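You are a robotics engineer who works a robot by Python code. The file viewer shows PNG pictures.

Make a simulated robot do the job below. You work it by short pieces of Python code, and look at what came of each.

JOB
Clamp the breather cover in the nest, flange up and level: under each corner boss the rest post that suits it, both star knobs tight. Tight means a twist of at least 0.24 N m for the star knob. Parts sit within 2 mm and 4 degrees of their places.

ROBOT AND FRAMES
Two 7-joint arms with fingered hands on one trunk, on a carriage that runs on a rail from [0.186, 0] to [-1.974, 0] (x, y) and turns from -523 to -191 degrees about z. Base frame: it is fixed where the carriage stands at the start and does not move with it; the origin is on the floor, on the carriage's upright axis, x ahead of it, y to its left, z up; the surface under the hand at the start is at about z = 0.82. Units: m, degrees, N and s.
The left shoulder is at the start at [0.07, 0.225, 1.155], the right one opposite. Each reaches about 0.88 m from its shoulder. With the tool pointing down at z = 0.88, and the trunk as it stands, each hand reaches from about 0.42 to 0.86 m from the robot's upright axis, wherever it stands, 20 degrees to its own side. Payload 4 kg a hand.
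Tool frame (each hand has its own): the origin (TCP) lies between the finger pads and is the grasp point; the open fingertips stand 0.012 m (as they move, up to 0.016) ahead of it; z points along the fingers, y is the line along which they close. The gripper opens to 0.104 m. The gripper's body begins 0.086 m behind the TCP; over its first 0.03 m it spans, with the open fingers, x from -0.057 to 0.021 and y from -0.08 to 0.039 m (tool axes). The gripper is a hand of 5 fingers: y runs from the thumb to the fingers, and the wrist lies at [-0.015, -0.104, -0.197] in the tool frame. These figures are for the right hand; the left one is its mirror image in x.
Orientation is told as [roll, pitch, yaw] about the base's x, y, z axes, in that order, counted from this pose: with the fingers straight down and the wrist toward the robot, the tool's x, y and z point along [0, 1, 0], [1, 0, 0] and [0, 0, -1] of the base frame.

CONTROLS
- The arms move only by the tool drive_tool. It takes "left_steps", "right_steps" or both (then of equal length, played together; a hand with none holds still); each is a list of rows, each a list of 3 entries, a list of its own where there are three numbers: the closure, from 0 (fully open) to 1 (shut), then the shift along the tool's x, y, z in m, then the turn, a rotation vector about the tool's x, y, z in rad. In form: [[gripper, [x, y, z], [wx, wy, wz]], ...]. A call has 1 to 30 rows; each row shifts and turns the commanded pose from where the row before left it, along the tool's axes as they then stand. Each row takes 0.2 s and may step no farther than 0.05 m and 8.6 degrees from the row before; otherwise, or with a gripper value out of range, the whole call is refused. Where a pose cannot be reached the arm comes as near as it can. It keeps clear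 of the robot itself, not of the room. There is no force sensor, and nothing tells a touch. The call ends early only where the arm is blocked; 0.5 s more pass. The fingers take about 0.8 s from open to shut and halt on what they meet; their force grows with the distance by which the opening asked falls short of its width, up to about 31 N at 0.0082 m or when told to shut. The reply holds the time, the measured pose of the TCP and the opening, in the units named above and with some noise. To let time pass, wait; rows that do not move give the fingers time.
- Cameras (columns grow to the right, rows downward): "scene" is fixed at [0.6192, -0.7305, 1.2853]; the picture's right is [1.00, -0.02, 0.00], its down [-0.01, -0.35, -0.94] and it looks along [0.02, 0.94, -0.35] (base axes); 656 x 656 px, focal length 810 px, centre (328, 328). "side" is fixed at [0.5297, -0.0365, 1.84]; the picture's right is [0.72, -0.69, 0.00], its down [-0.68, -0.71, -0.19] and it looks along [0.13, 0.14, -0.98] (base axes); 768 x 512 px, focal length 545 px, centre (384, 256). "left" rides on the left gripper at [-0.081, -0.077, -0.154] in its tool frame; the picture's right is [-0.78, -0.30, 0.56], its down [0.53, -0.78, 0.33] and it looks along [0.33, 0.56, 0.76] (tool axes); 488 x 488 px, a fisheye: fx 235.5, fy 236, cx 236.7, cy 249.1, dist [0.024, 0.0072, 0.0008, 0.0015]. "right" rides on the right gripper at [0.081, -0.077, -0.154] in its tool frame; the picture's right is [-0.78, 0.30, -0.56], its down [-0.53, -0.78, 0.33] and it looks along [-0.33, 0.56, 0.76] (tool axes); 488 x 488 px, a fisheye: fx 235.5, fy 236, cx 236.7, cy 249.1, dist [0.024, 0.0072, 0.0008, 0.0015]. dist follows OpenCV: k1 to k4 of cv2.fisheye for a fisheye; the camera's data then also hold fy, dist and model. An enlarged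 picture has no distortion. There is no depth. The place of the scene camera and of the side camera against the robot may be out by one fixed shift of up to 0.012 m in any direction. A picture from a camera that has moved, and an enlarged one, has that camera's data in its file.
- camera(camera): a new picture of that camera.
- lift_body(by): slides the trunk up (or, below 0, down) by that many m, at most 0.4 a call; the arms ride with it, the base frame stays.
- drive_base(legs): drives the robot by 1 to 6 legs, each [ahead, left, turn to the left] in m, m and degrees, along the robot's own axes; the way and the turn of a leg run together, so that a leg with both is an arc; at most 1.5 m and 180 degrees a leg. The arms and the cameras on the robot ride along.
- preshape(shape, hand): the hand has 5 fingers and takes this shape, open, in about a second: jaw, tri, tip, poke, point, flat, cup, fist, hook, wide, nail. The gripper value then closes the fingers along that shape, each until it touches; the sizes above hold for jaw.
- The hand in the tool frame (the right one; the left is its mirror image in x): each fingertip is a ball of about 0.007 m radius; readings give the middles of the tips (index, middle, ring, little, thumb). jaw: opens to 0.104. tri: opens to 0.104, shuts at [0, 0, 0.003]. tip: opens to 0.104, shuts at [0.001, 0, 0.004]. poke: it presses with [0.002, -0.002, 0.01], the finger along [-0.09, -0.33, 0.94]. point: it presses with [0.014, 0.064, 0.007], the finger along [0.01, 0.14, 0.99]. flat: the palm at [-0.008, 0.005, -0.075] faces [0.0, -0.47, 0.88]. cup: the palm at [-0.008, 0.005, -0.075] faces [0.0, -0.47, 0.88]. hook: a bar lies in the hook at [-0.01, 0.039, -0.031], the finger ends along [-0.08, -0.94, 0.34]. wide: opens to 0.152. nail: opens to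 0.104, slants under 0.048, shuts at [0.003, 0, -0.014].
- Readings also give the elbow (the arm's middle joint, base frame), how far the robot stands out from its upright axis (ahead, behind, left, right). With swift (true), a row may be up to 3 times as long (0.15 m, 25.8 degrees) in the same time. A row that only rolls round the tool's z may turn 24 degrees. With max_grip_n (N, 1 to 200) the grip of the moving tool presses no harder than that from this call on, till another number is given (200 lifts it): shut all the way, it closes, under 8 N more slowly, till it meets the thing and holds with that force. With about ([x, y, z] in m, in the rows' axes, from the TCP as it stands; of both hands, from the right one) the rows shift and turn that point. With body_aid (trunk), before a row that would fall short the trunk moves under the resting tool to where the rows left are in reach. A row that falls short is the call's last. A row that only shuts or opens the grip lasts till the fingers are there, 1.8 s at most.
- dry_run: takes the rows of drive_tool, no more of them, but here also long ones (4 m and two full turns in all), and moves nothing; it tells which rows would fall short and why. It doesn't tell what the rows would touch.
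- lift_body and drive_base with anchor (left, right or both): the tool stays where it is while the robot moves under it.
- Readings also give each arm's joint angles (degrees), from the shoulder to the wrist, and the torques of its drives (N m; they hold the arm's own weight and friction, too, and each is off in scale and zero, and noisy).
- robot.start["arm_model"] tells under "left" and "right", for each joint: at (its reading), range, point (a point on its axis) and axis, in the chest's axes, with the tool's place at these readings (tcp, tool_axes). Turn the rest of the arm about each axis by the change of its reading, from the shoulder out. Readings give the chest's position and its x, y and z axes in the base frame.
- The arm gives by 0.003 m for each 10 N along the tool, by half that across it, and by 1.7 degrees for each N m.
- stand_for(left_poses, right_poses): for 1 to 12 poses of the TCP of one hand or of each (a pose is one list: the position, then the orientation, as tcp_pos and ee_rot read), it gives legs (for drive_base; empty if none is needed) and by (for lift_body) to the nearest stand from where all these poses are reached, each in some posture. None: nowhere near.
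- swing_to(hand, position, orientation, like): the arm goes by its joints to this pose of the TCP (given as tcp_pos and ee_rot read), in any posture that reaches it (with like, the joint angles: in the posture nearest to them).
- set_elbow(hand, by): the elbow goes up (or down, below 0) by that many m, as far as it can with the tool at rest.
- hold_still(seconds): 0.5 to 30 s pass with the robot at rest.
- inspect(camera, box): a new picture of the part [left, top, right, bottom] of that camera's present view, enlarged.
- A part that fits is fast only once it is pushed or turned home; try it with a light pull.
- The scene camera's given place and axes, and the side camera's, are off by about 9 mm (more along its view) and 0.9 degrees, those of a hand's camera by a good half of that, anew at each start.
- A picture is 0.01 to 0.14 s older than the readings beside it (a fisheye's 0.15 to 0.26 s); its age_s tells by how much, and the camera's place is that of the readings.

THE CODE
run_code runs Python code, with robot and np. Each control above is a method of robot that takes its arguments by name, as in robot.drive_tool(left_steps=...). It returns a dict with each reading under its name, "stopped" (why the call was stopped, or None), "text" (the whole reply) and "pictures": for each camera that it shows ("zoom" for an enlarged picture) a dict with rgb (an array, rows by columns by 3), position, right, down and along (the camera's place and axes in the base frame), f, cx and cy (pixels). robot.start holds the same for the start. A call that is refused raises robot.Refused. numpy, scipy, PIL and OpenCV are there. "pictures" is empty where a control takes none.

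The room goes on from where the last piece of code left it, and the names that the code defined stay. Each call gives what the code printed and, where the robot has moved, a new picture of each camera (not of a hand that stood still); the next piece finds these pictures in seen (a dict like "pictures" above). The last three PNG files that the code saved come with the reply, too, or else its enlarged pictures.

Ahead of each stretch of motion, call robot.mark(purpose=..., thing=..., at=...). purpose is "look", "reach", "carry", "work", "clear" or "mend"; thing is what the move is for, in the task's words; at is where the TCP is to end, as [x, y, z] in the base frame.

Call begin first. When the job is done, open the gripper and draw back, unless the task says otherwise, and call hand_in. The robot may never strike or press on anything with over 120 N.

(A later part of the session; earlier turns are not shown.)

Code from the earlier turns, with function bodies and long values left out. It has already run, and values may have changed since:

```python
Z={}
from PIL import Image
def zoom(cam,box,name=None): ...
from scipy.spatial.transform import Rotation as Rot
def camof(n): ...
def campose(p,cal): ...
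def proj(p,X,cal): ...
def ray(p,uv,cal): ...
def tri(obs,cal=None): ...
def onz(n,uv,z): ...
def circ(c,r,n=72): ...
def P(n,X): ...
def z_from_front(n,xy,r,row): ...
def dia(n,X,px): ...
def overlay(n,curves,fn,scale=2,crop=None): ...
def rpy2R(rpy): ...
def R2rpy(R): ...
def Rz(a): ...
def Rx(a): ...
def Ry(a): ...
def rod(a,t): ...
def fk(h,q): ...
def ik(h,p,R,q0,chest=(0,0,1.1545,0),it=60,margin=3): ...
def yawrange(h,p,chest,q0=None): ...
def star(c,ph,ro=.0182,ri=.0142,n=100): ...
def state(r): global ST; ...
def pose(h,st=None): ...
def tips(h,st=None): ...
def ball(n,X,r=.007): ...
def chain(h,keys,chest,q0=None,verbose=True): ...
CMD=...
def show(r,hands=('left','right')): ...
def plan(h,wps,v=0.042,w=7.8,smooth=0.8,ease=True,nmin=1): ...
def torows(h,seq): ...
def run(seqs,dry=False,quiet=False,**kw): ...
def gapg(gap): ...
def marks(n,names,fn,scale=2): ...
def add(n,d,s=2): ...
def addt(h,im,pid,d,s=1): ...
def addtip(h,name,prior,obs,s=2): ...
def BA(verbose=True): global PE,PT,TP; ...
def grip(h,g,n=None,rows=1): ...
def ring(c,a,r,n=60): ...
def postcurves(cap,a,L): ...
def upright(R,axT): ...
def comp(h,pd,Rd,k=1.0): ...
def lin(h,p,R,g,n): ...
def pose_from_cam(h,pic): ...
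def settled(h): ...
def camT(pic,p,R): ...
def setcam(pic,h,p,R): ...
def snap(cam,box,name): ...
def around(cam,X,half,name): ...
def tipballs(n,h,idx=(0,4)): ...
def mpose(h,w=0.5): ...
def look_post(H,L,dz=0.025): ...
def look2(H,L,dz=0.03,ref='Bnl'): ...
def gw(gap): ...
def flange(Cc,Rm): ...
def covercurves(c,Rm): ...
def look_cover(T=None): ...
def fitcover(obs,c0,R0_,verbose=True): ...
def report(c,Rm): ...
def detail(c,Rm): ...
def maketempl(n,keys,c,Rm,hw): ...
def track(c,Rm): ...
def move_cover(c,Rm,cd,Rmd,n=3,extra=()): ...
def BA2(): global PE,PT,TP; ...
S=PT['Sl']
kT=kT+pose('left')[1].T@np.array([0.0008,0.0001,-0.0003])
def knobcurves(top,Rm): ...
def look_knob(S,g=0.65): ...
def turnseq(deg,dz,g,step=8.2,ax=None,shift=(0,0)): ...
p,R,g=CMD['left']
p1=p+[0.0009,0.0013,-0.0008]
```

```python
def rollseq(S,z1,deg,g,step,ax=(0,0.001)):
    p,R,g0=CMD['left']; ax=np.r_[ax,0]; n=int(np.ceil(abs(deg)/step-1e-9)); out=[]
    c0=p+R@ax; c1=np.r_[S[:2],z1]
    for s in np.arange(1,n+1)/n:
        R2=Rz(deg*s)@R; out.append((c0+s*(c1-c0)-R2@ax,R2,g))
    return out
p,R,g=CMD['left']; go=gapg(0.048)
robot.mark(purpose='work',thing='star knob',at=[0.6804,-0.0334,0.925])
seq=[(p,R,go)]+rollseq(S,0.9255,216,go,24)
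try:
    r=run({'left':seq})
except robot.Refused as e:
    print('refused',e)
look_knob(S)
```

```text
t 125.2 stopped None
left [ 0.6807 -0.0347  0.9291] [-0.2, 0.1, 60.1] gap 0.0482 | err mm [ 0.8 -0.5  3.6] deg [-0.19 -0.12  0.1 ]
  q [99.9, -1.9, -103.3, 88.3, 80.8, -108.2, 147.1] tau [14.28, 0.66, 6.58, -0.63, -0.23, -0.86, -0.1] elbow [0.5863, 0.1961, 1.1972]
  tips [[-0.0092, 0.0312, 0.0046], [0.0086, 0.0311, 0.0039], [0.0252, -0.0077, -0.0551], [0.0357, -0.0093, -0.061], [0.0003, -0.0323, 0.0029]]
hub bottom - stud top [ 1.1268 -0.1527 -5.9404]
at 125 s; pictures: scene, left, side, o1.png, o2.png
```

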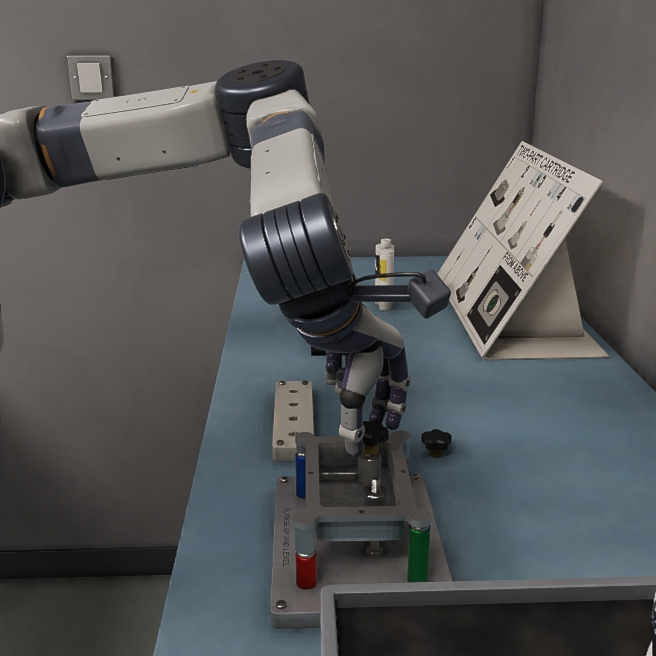

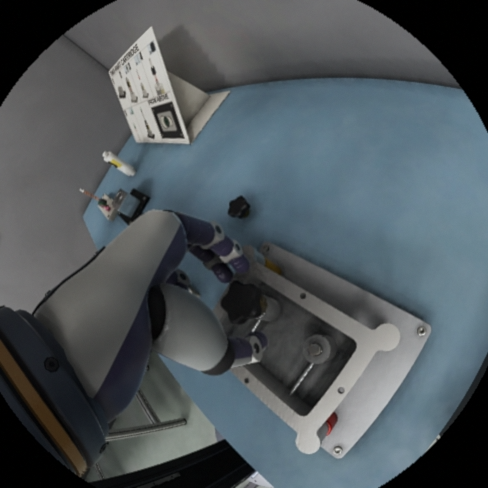

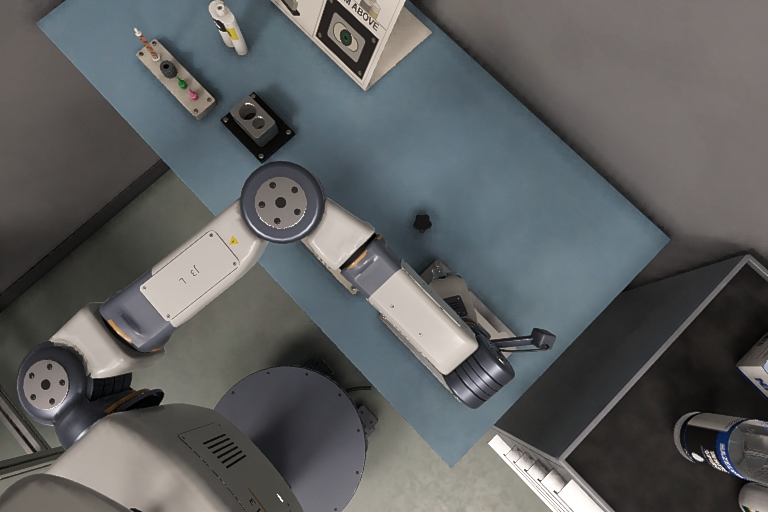

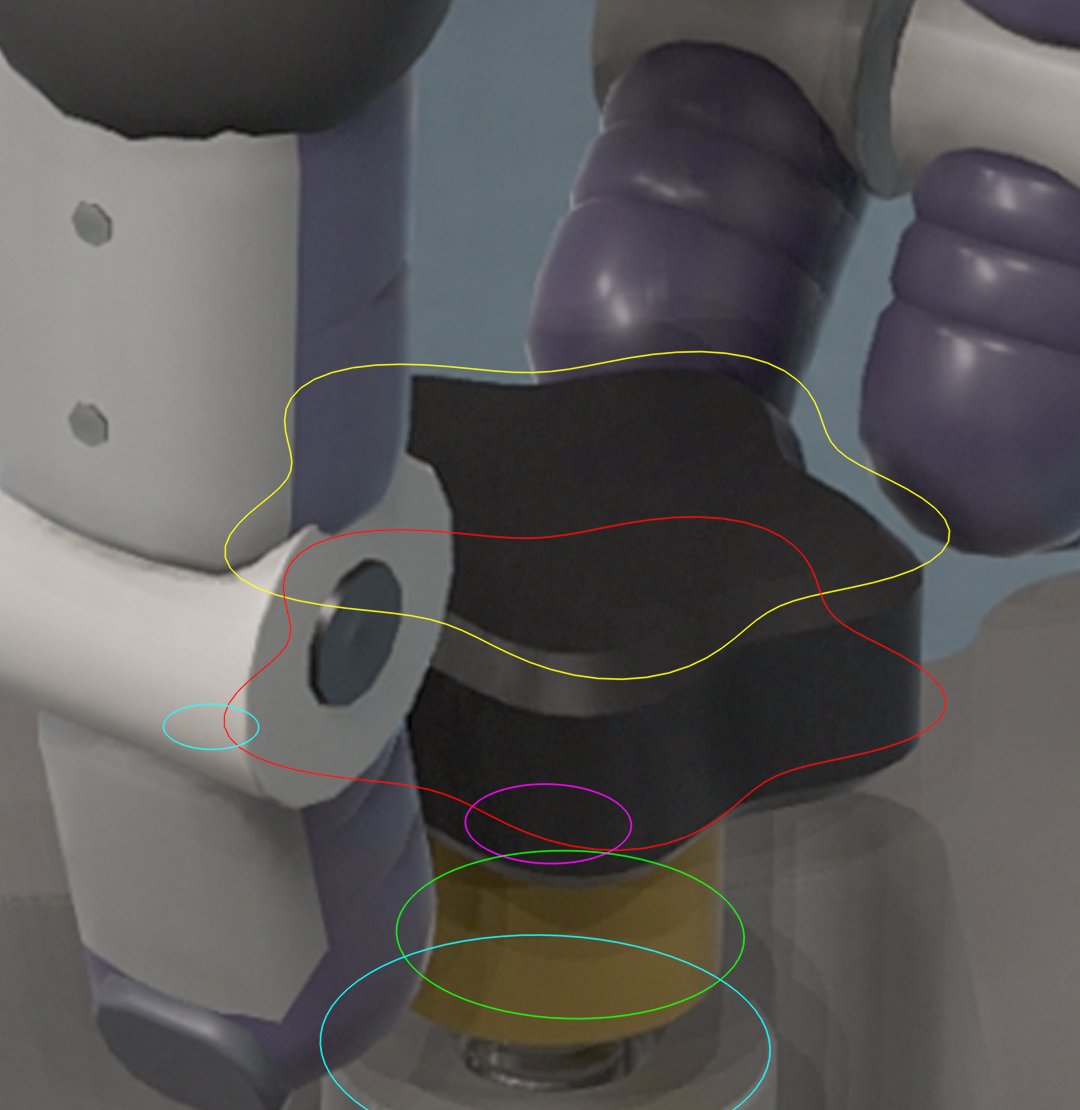

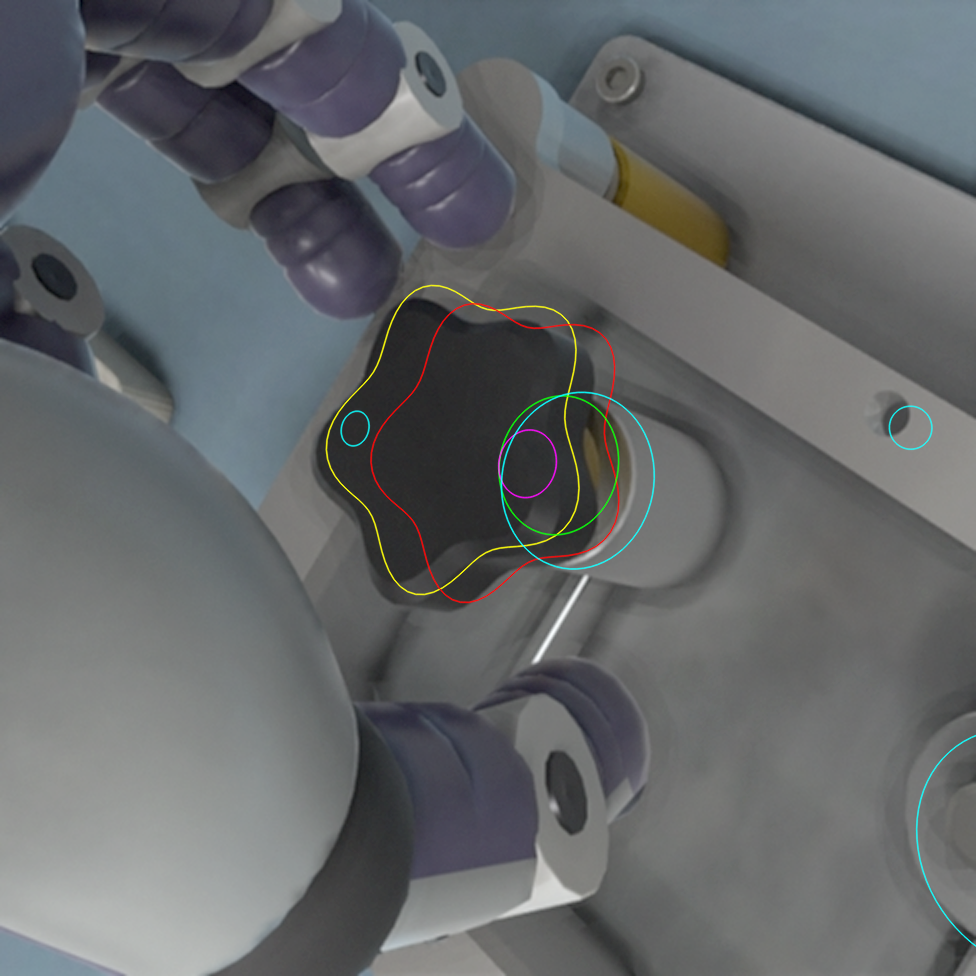

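```python
p,R,g=CMD['left']
p1=p+[-0.0006,0.0002,-0.0012]
CMDsave=list(CMD['left'])
pre=[(p1,R,gapg(0.036)),(p1,R,1.0)]
CMD['left']=[p1,R,1.0]; st=rollseq(S+[0.0003,0.0003,0],0.9238,-216,1.0,15.5); CMD['left']=CMDsave
r=run({'left':pre+st},max_grip_n=22)
look_knob(S)
```

```text
t 129.9 stopped None
left [ 0.6815 -0.0334  0.9265] [0.1, -0.2, -156.3] gap 0.0213 | err mm [-0.1 -0.7  2.7] deg [-0.17  0.14 -0.3 ]
  q [89.0, 7.4, -91.7, 63.4, 126.6, -94.5, -99.6] tau [16.45, 0.07, 6.53, 0.7, 0.82, -0.91, 0.05] elbow [0.5881, 0.2496, 1.1362]
  tips [[-0.0103, 0.018, 0.0037], [0.01, 0.0183, 0.0027], [0.0251, -0.0041, -0.0667], [0.0374, -0.0063, -0.0703], [-0.0014, -0.0206, 0.0031]]
hub bottom - stud top [-0.3214 -0.6309 -8.533 ]
at 130 s; pictures: scene, left, side, o1.png, o2.png
```

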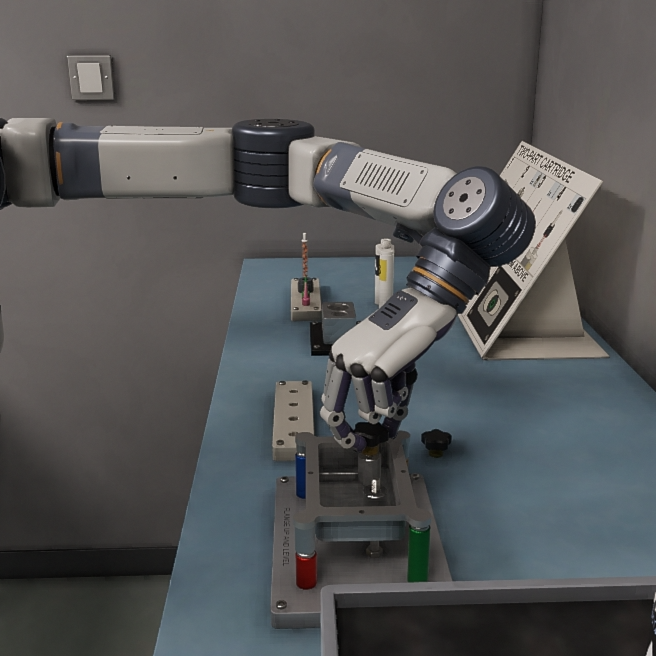

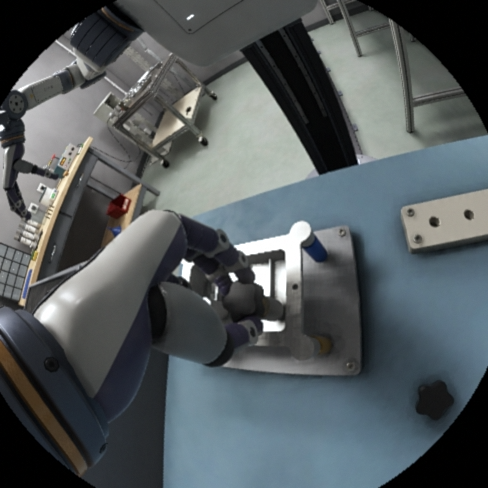

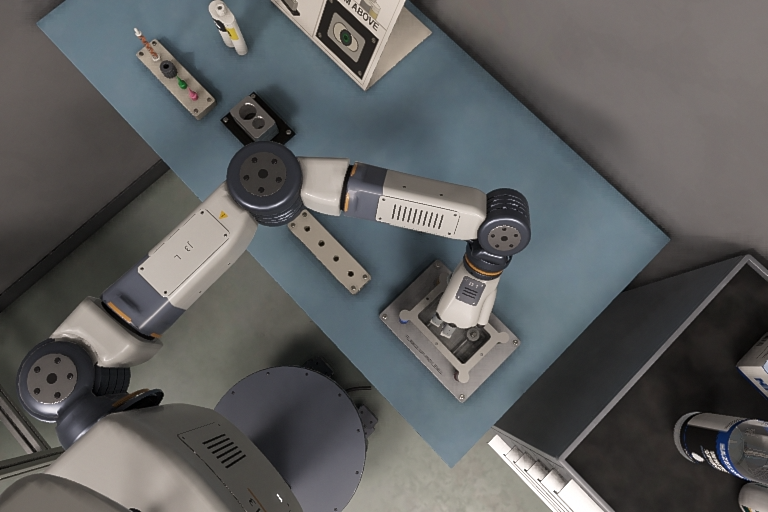

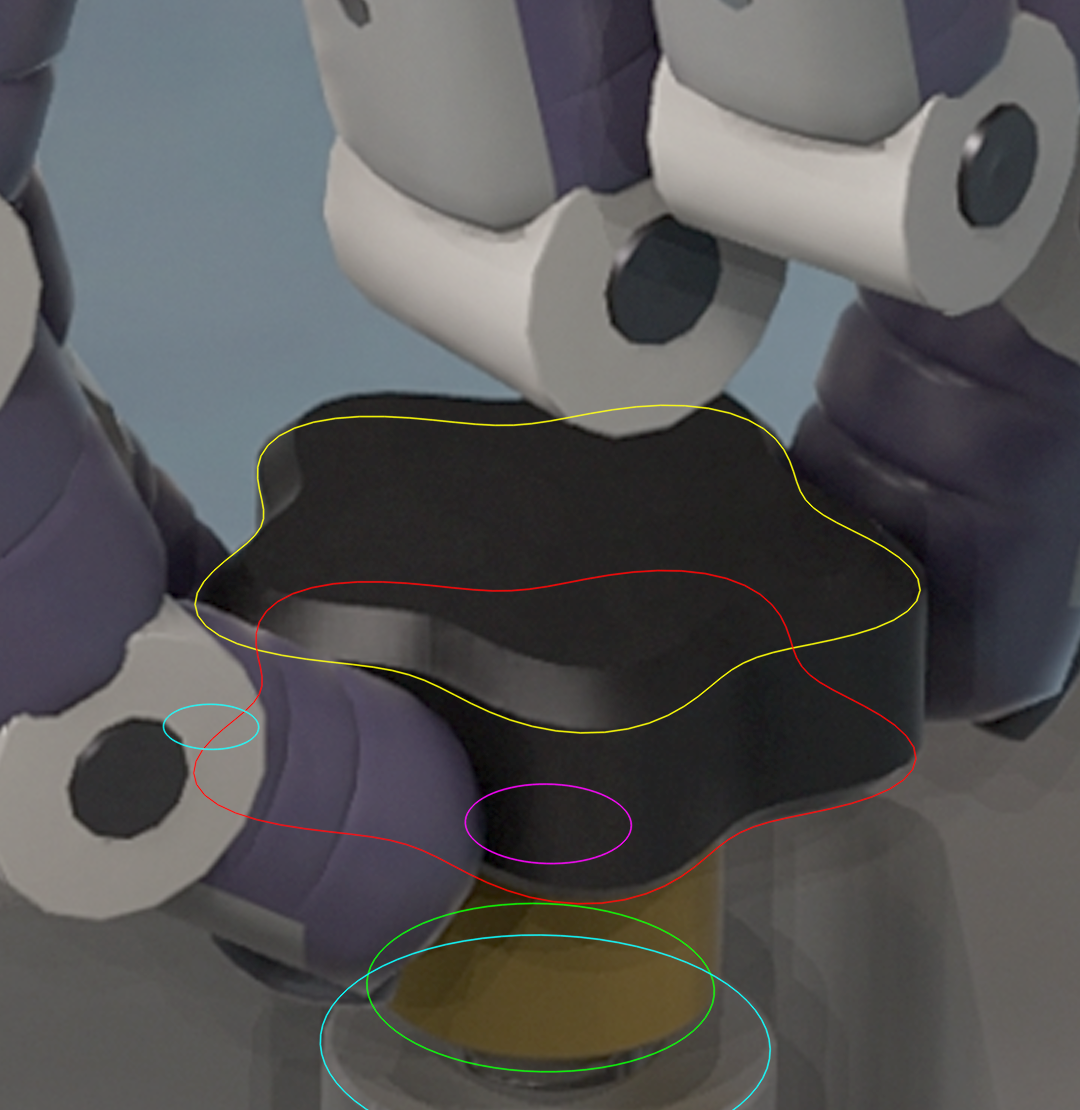

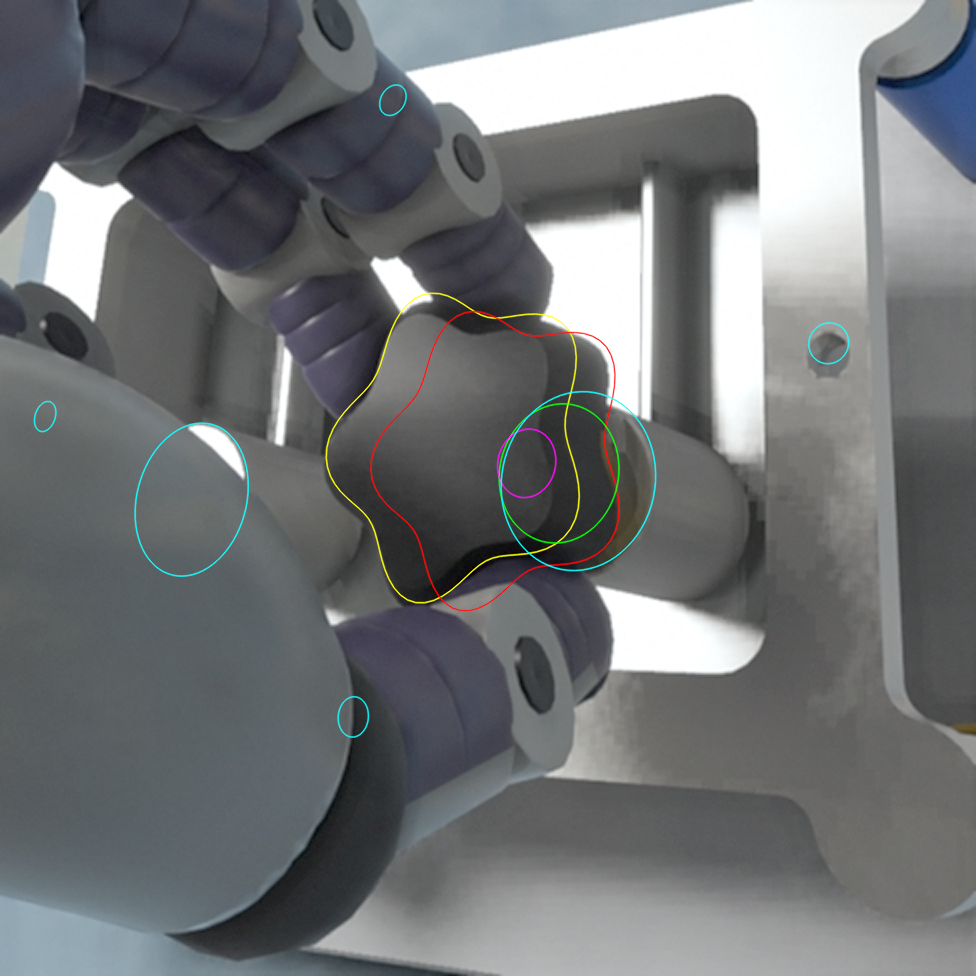

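```python
def stroke(S,z0,z1,deg=216,back=216,step=15.5,N=22,gap=0.048,off=(0.0002,0.0003,0)):
    keep=list(CMD['left']); p,R,g=keep; go=gapg(gap); Sx=S+np.array(off)
    seq=[(p,R,go)]; CMD['left']=list(seq[-1])
    b=rollseq(Sx,z0,back,go,24); b[-1]=(b[-1][0],b[-1][1],gapg(gap-0.004)); seq+=b
    seq+=[(seq[-1][0],seq[-1][1],1.0)]; CMD['left']=list(seq[-1])
    seq+=rollseq(Sx,z1,-deg,1.0,step); CMD['left']=keep
    return run({'left':seq},max_grip_n=N)
def hubshot(S,name):
    around('scene',S+[0,0,.006],50,'sc_t')
    im=Z['sc_t']['rgb']; u=P('sc_t',np.array([S]))[0]
    col=im[:,int(u[0])-6:int(u[0])+7].astype(float).mean(1); yb=col[:,0]+col[:,1]-2*col[:,2]
    idx=np.where(yb>0.5*yb[int(u[1]):int(u[1])+110].max())[0]; idx=idx[(idx>u[1])&(idx<u[1]+110)]
    v=idx.max()+0.5
    zs=np.linspace(0.895,0.92,251); vs=P('sc_t',np.c_[np.full(251,S[0]),np.full(251,S[1]-0.0084),zs])[:,1]
    print('hub near edge v',v,'-> z',np.interp(-v,-vs,zs).round(4))
    c=im[int(u[1])-150:int(u[1])+150,int(u[0])-170:int(u[0])+170]
    return np.array(Image.fromarray(c).resize((680,600),Image.BICUBIC).point(lambda v:int(255*(v/255)**0.6)))
ims=[hubshot(S,'')]
z=0.9238
for k in range(2):
    r=stroke(S,z-0.0002,z-0.0008); z-=0.00075
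    ims.append(hubshot(S,''))
Image.fromarray(np.hstack(ims)).save('o1.png')
```

```text
hub near edge v 443.5 -> z 0.9048
t 137.8 stopped None
left [ 0.6812 -0.0326  0.9251] [0.3, -0.2, -156.2] gap 0.0214 | err mm [-0.3  0.1  2.1] deg [-0.36  0.06 -0.2 ]
  q [88.5, 7.7, -91.1, 63.7, 125.9, -94.5, -99.4] tau [18.58, 0.35, 7.66, 0.5, 0.62, -0.14, -0.03] elbow [0.5897, 0.2493, 1.1353]
  tips [[-0.0092, 0.0191, 0.0045], [0.0096, 0.0173, 0.0041], [0.0251, -0.0041, -0.0667], [0.0372, -0.0049, -0.0698], [-0.0014, -0.0206, 0.0031]]
hub near edge v 447.5 -> z 0.9042
t 145.8 stopped None
left [ 0.6811 -0.0329  0.9248] [0.3, -0.2, -156.1] gap 0.0214 | err mm [-0.4 -0.2  2.6] deg [-0.36  0.06 -0.1 ]
  q [89.5, 7.9, -91.6, 64.0, 127.1, -94.4, -99.2] tau [17.65, 2.17, 6.56, -0.3, 0.17, -1.51, 0.08] elbow [0.5881, 0.2492, 1.1319]
  tips [[-0.0092, 0.0191, 0.0045], [0.0096, 0.0173, 0.0041], [0.0251, -0.0041, -0.0667], [0.0366, -0.0056, -0.071], [-0.0001, -0.0202, 0.0018]]
hub near edge v 451.5 -> z 0.9035
at 146 s; pictures: scene, side
```

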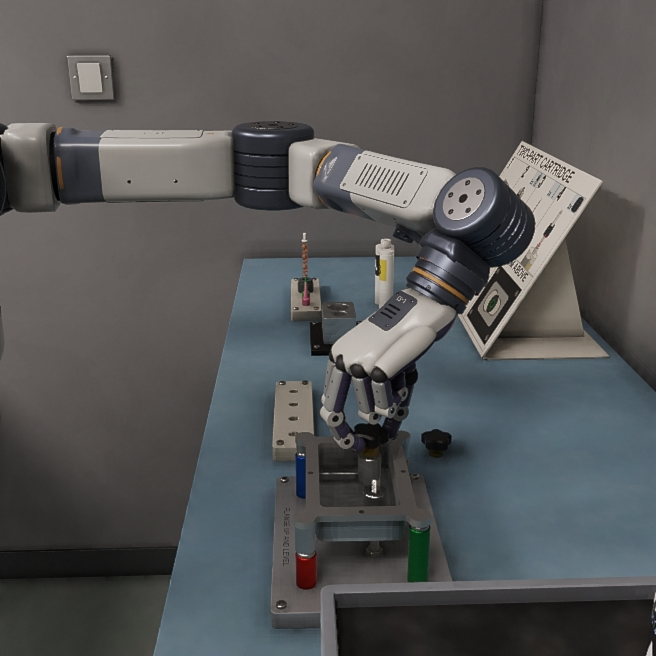

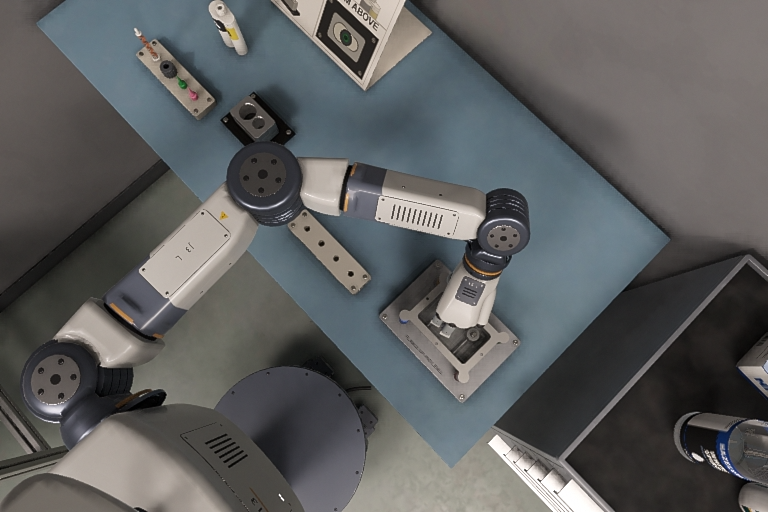

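View o1.png

```text
The path o1.png is not an absolute path, it should start with `/`. Maybe you meant /o1.png?
```

```python
import os; print(os.getcwd(), [i.shape for i in ims])
look_knob(S)
```

```text
/workdir/runs/start0 [(600, 680, 3), (600, 680, 3), (600, 680, 3)]
hub bottom - stud top [ -0.6881  -0.2063 -10.2329]
at 146 s; pictures: o1.png, o2.png
```

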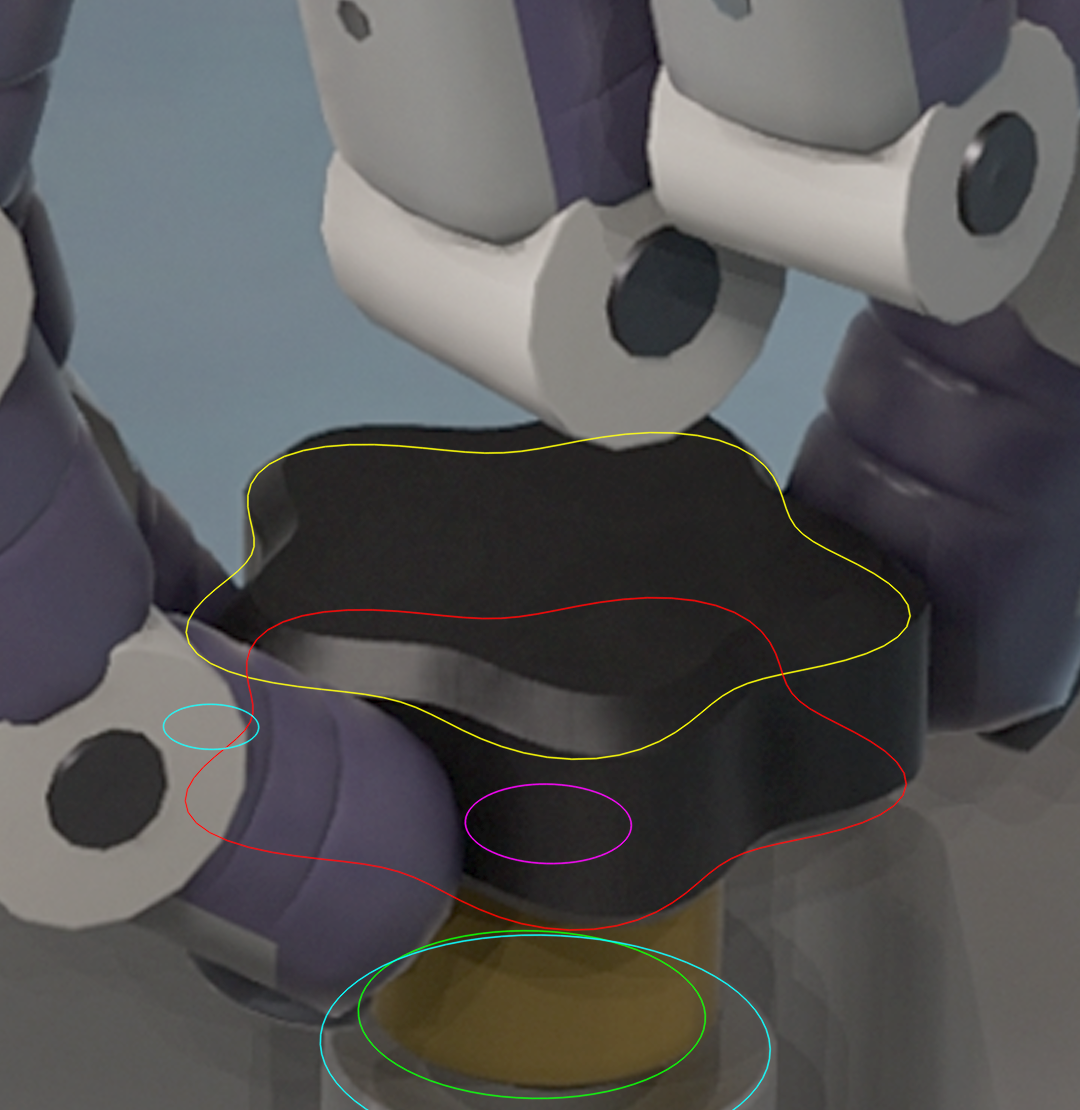

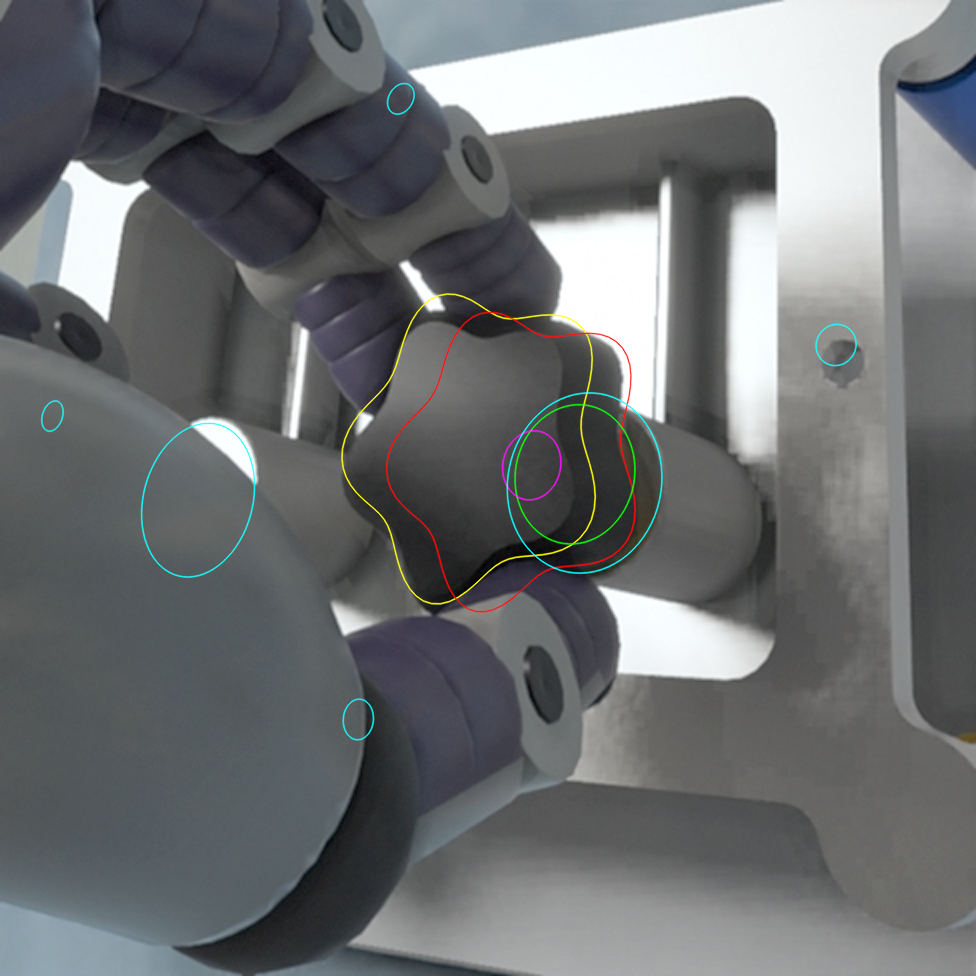

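```python
r=stroke(S,z-0.0002,z-0.0008,deg=219,back=219); z-=0.00075
im=hubshot(S,''); Image.fromarray(im).save('h1.png')
rr=robot.camera(camera='scene'); print([k for k in rr.keys()])
```

```text
t 154.0 stopped None
left [ 0.681  -0.0321  0.9256] [0.2, -0.3, -156.2] gap 0.0209 | err mm [-0.5  0.6  4.1] deg [-0.3   0.19 -0.2 ]
  q [87.3, 7.8, -88.5, 63.9, 123.9, -95.9, -98.4] tau [17.88, 0.43, 7.56, 0.23, 0.62, -0.92, 0.01] elbow [0.5869, 0.2542, 1.1248]
  tips [[-0.0093, 0.0176, 0.0037], [0.0091, 0.0196, 0.0038], [0.0248, -0.0033, -0.0645], [0.037, -0.0056, -0.0699], [-0.0001, -0.0188, 0.0025]]
hub near edge v 456.5 -> z 0.9027
['stopped', 'text', 'taken', 'pictures']
at 154 s; pictures: scene, side, h1.png
```

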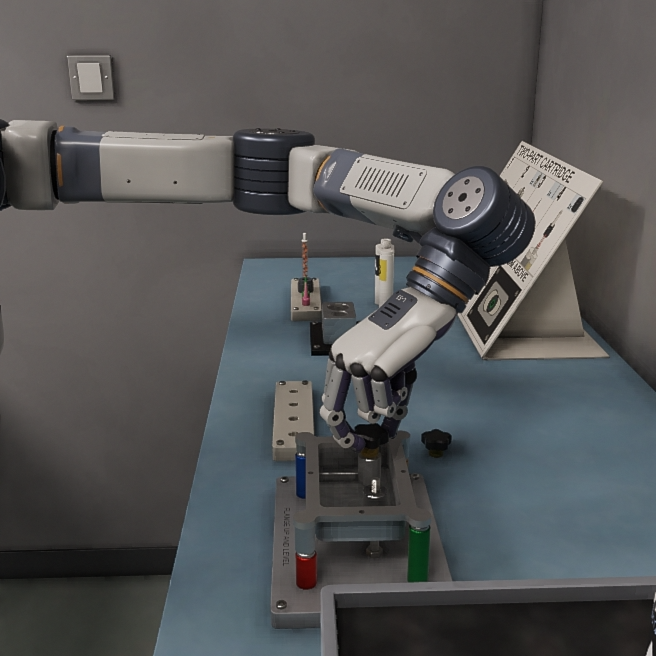

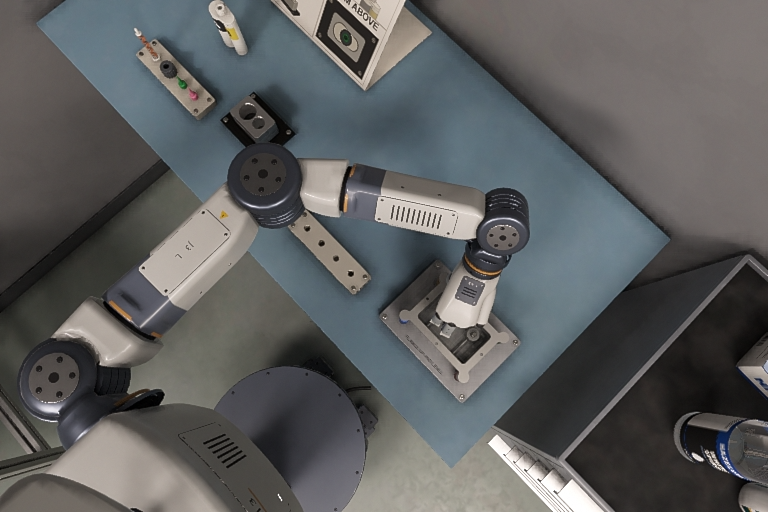

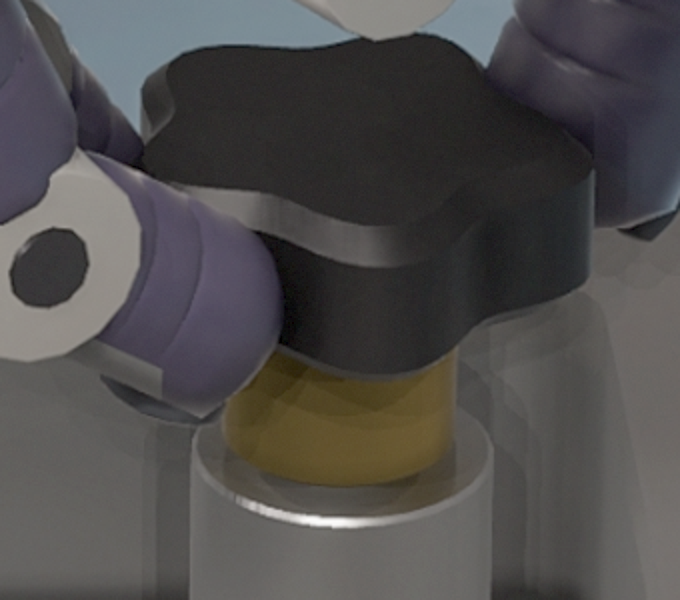

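```python
def regrip(S,z0,back=216,N=22,gap=0.048,off=(0.0002,0.0003,0)):
    keep=list(CMD['left']); p,R,g=keep; go=gapg(gap); Sx=S+np.array(off)
    seq=[(p,R,go)]; CMD['left']=list(seq[-1])
    b=rollseq(Sx,z0,back,go,24); b[-1]=(b[-1][0],b[-1][1],gapg(gap-0.004)); seq+=b
    seq+=[(seq[-1][0],seq[-1][1],1.0)]; CMD['left']=keep
    return seq
def brief():
    p,R=pose('left'); e=np.degrees(Rot.from_matrix(R@CMD['left'][1].T).as_rotvec())
    print('yaw',ST['left_ee_rot'][2],'lag',e.round(2),'err',((p-CMD['left'][0])*1000).round(1),'gap',ST['left_finger_gap'],'tau',ST['left_joint torques'],'tips',[ST['left_fingertips'][i][:2] for i in (0,1,4)])
    return ST['left_joint torques'][6],e[2]
def segstroke(S,z0,segs,back=216,N=22,thr=0.28,off=(0.0002,0.0003,0),step=14.5):
    pre=regrip(S,z0,back,N,off=off) if back else []; zz=z0; done=0
    for d in segs:
        keep=list(CMD['left'])
        if pre: CMD['left']=list(pre[-1])
        zz-=0.00125*d/360; st=rollseq(S+np.array(off),zz,-d,1.0,step); CMD['left']=keep
        run({'left':pre+st},quiet=True,max_grip_n=N); pre=[]; done+=d
        t7,lag=brief()
        if abs(t7)>thr or ST['left_finger_gap']>0.0245: print('load at',done); break
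    return zz
z=segstroke(S,0.9210,[108,54,54])
im=hubshot(S,''); Image.fromarray(im).save('h1.png')
```

```text
yaw -48.1 lag [-0.35  0.09 -0.1 ] err [0.7 0.6 4.4] gap 0.0228 tau [15.26, 0.03, 9.03, 0.17, -0.14, 1.03, 0.04] tips [[-0.009, 0.0189], [0.0091, 0.0196], [0.0002, -0.0192]]
yaw -102.1 lag [-0.41 -0.01 -0.1 ] err [0.2 0.5 4.7] gap 0.0227 tau [16.72, -1.12, 8.99, 0.9, 1.01, 0.46, 0.08] tips [[-0.009, 0.0189], [0.0069, 0.0191], [0.0008, -0.0201]]
yaw -156.1 lag [ 0.06  0.36 -0.1 ] err [-1.   0.1  5.4] gap 0.0223 tau [18.21, -0.09, 7.17, 0.31, 0.78, -0.9, 0.04] tips [[-0.009, 0.0189], [0.0069, 0.0191], [-0.0018, -0.0199]]
hub near edge v 460.5 -> z 0.902
at 164 s; pictures: scene, side, h1.png
```

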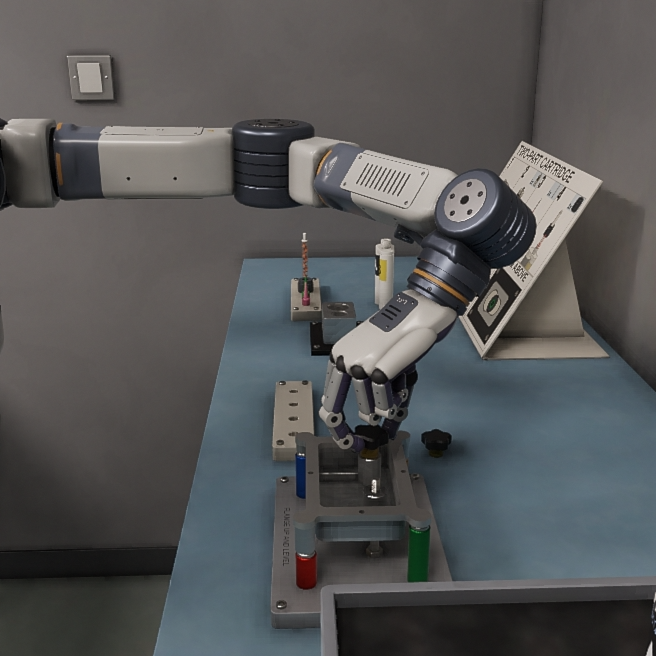

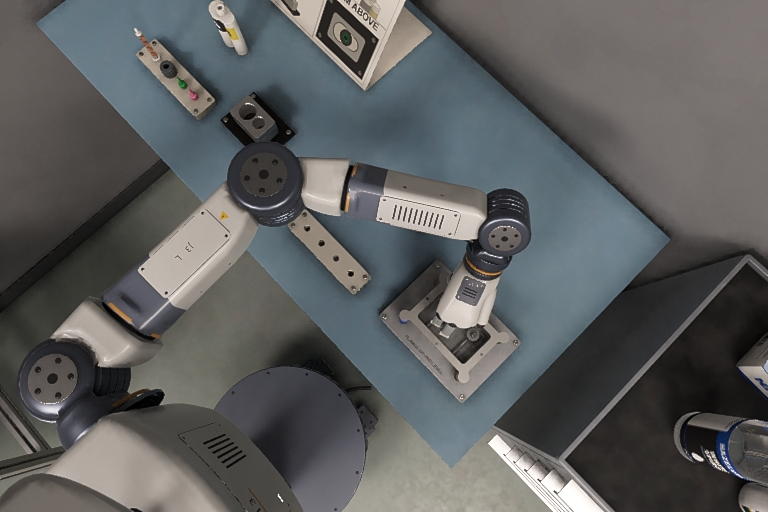

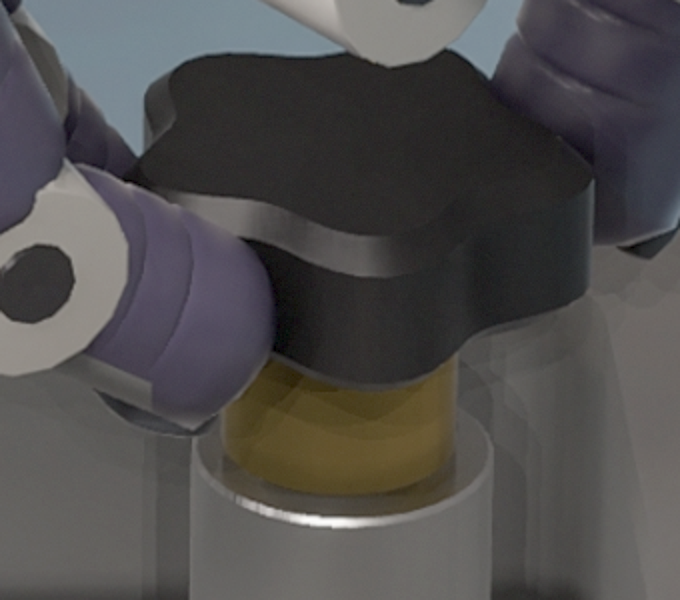

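```python
z=segstroke(S,0.9208,[54,54,54,54])
im=hubshot(S,''); Image.fromarray(im).save('h1.png')
```

```text
yaw 5.6 lag [ 0.   0.  -0.4] err [0.1 2.  6.6] gap 0.0219 tau [14.26, -0.88, 7.98, 0.35, -0.29, 0.88, 0.01] tips [[-0.009, 0.0189], [0.0089, 0.0177], [-0.0004, -0.0186]]
yaw -48.4 lag [-0.22 -0.2  -0.4 ] err [0.9 0.3 5.2] gap 0.021 tau [13.38, -1.01, 7.84, 1.04, 0.46, 0.94, 0.02] tips [[-0.0088, 0.0193], [0.0089, 0.0177], [0.0009, -0.0204]]
yaw -102.4 lag [-0.1   0.02 -0.4 ] err [-0.  -1.8  5.7] gap 0.0209 tau [14.4, -1.52, 7.68, 1.39, 1.1, -0.33, 0.07] tips [[-0.0074, 0.018], [0.0108, 0.0182], [0.0009, -0.0204]]
yaw -156.2 lag [-0.43  0.47 -0.2 ] err [-2.2  0.3  5.6] gap 0.0207 tau [16.83, 0.48, 6.53, 0.72, 0.85, -1.89, 0.12] tips [[-0.0074, 0.0179], [0.0089, 0.0177], [0.0006, -0.021]]
hub near edge v 465.5 -> z 0.9012
at 174 s; pictures: scene, side, h1.png
```

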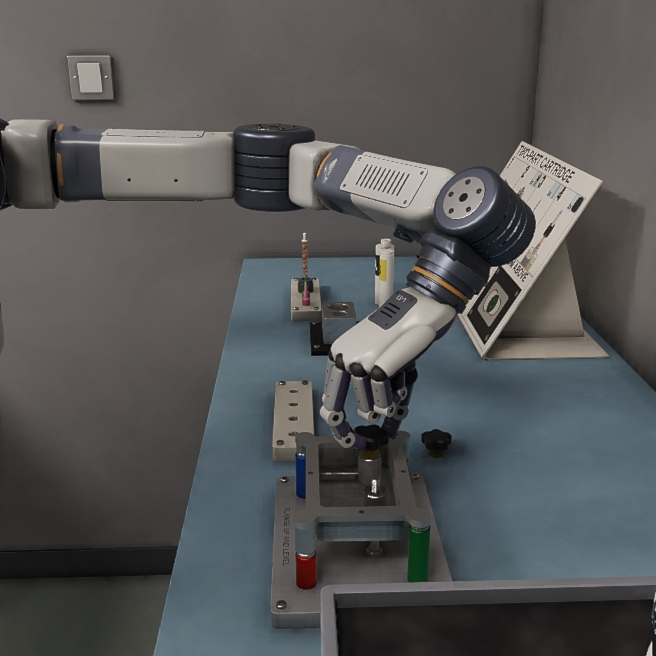

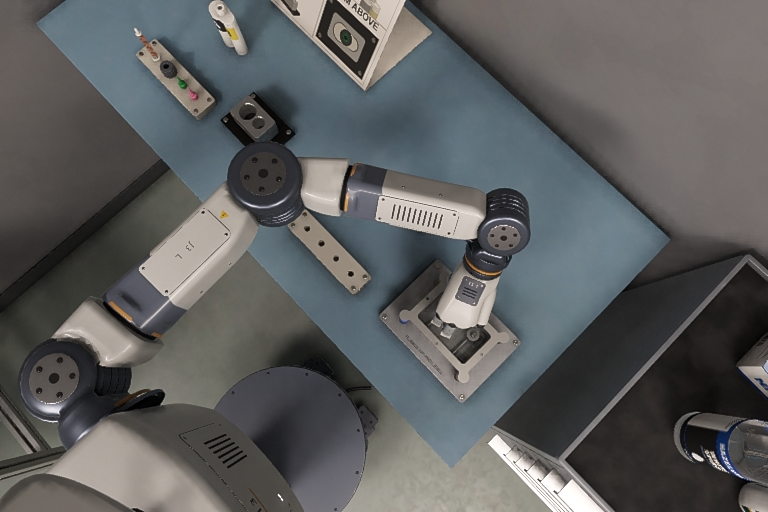

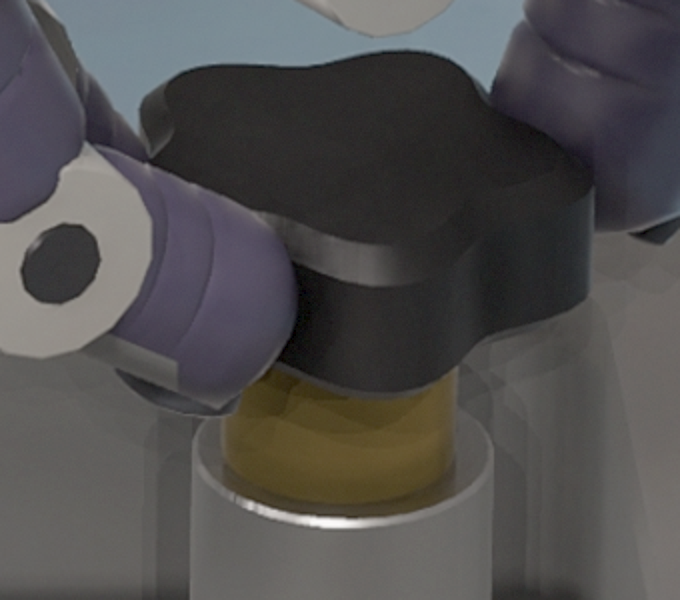

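```python
print(CMD['left'][0])
seq=regrip(S,0.9178,back=219)
run({'left':seq},quiet=True,max_grip_n=26); brief(); print(ST['left_tcp_pos'],ST['chest position'])
look_knob(S)
```

```text
[ 0.6815 -0.0327  0.92  ]
yaw 62.7 lag [-0.13 -0.04 -0.3 ] err [-1.9  0.3  6.9] gap 0.0255 tau [14.82, 0.51, 6.64, -0.53, -0.38, -0.78, 0.04] tips [[-0.0084, 0.0204], [0.01, 0.0177], [0.0002, -0.0188]]
[0.6782, -0.0337, 0.9247] [0.1781, 0.0009, 1.1402]
hub bottom - stud top [ -1.4615   0.9013 -10.3406]
at 179 s; pictures: scene, left, side, o1.png, o2.png
```

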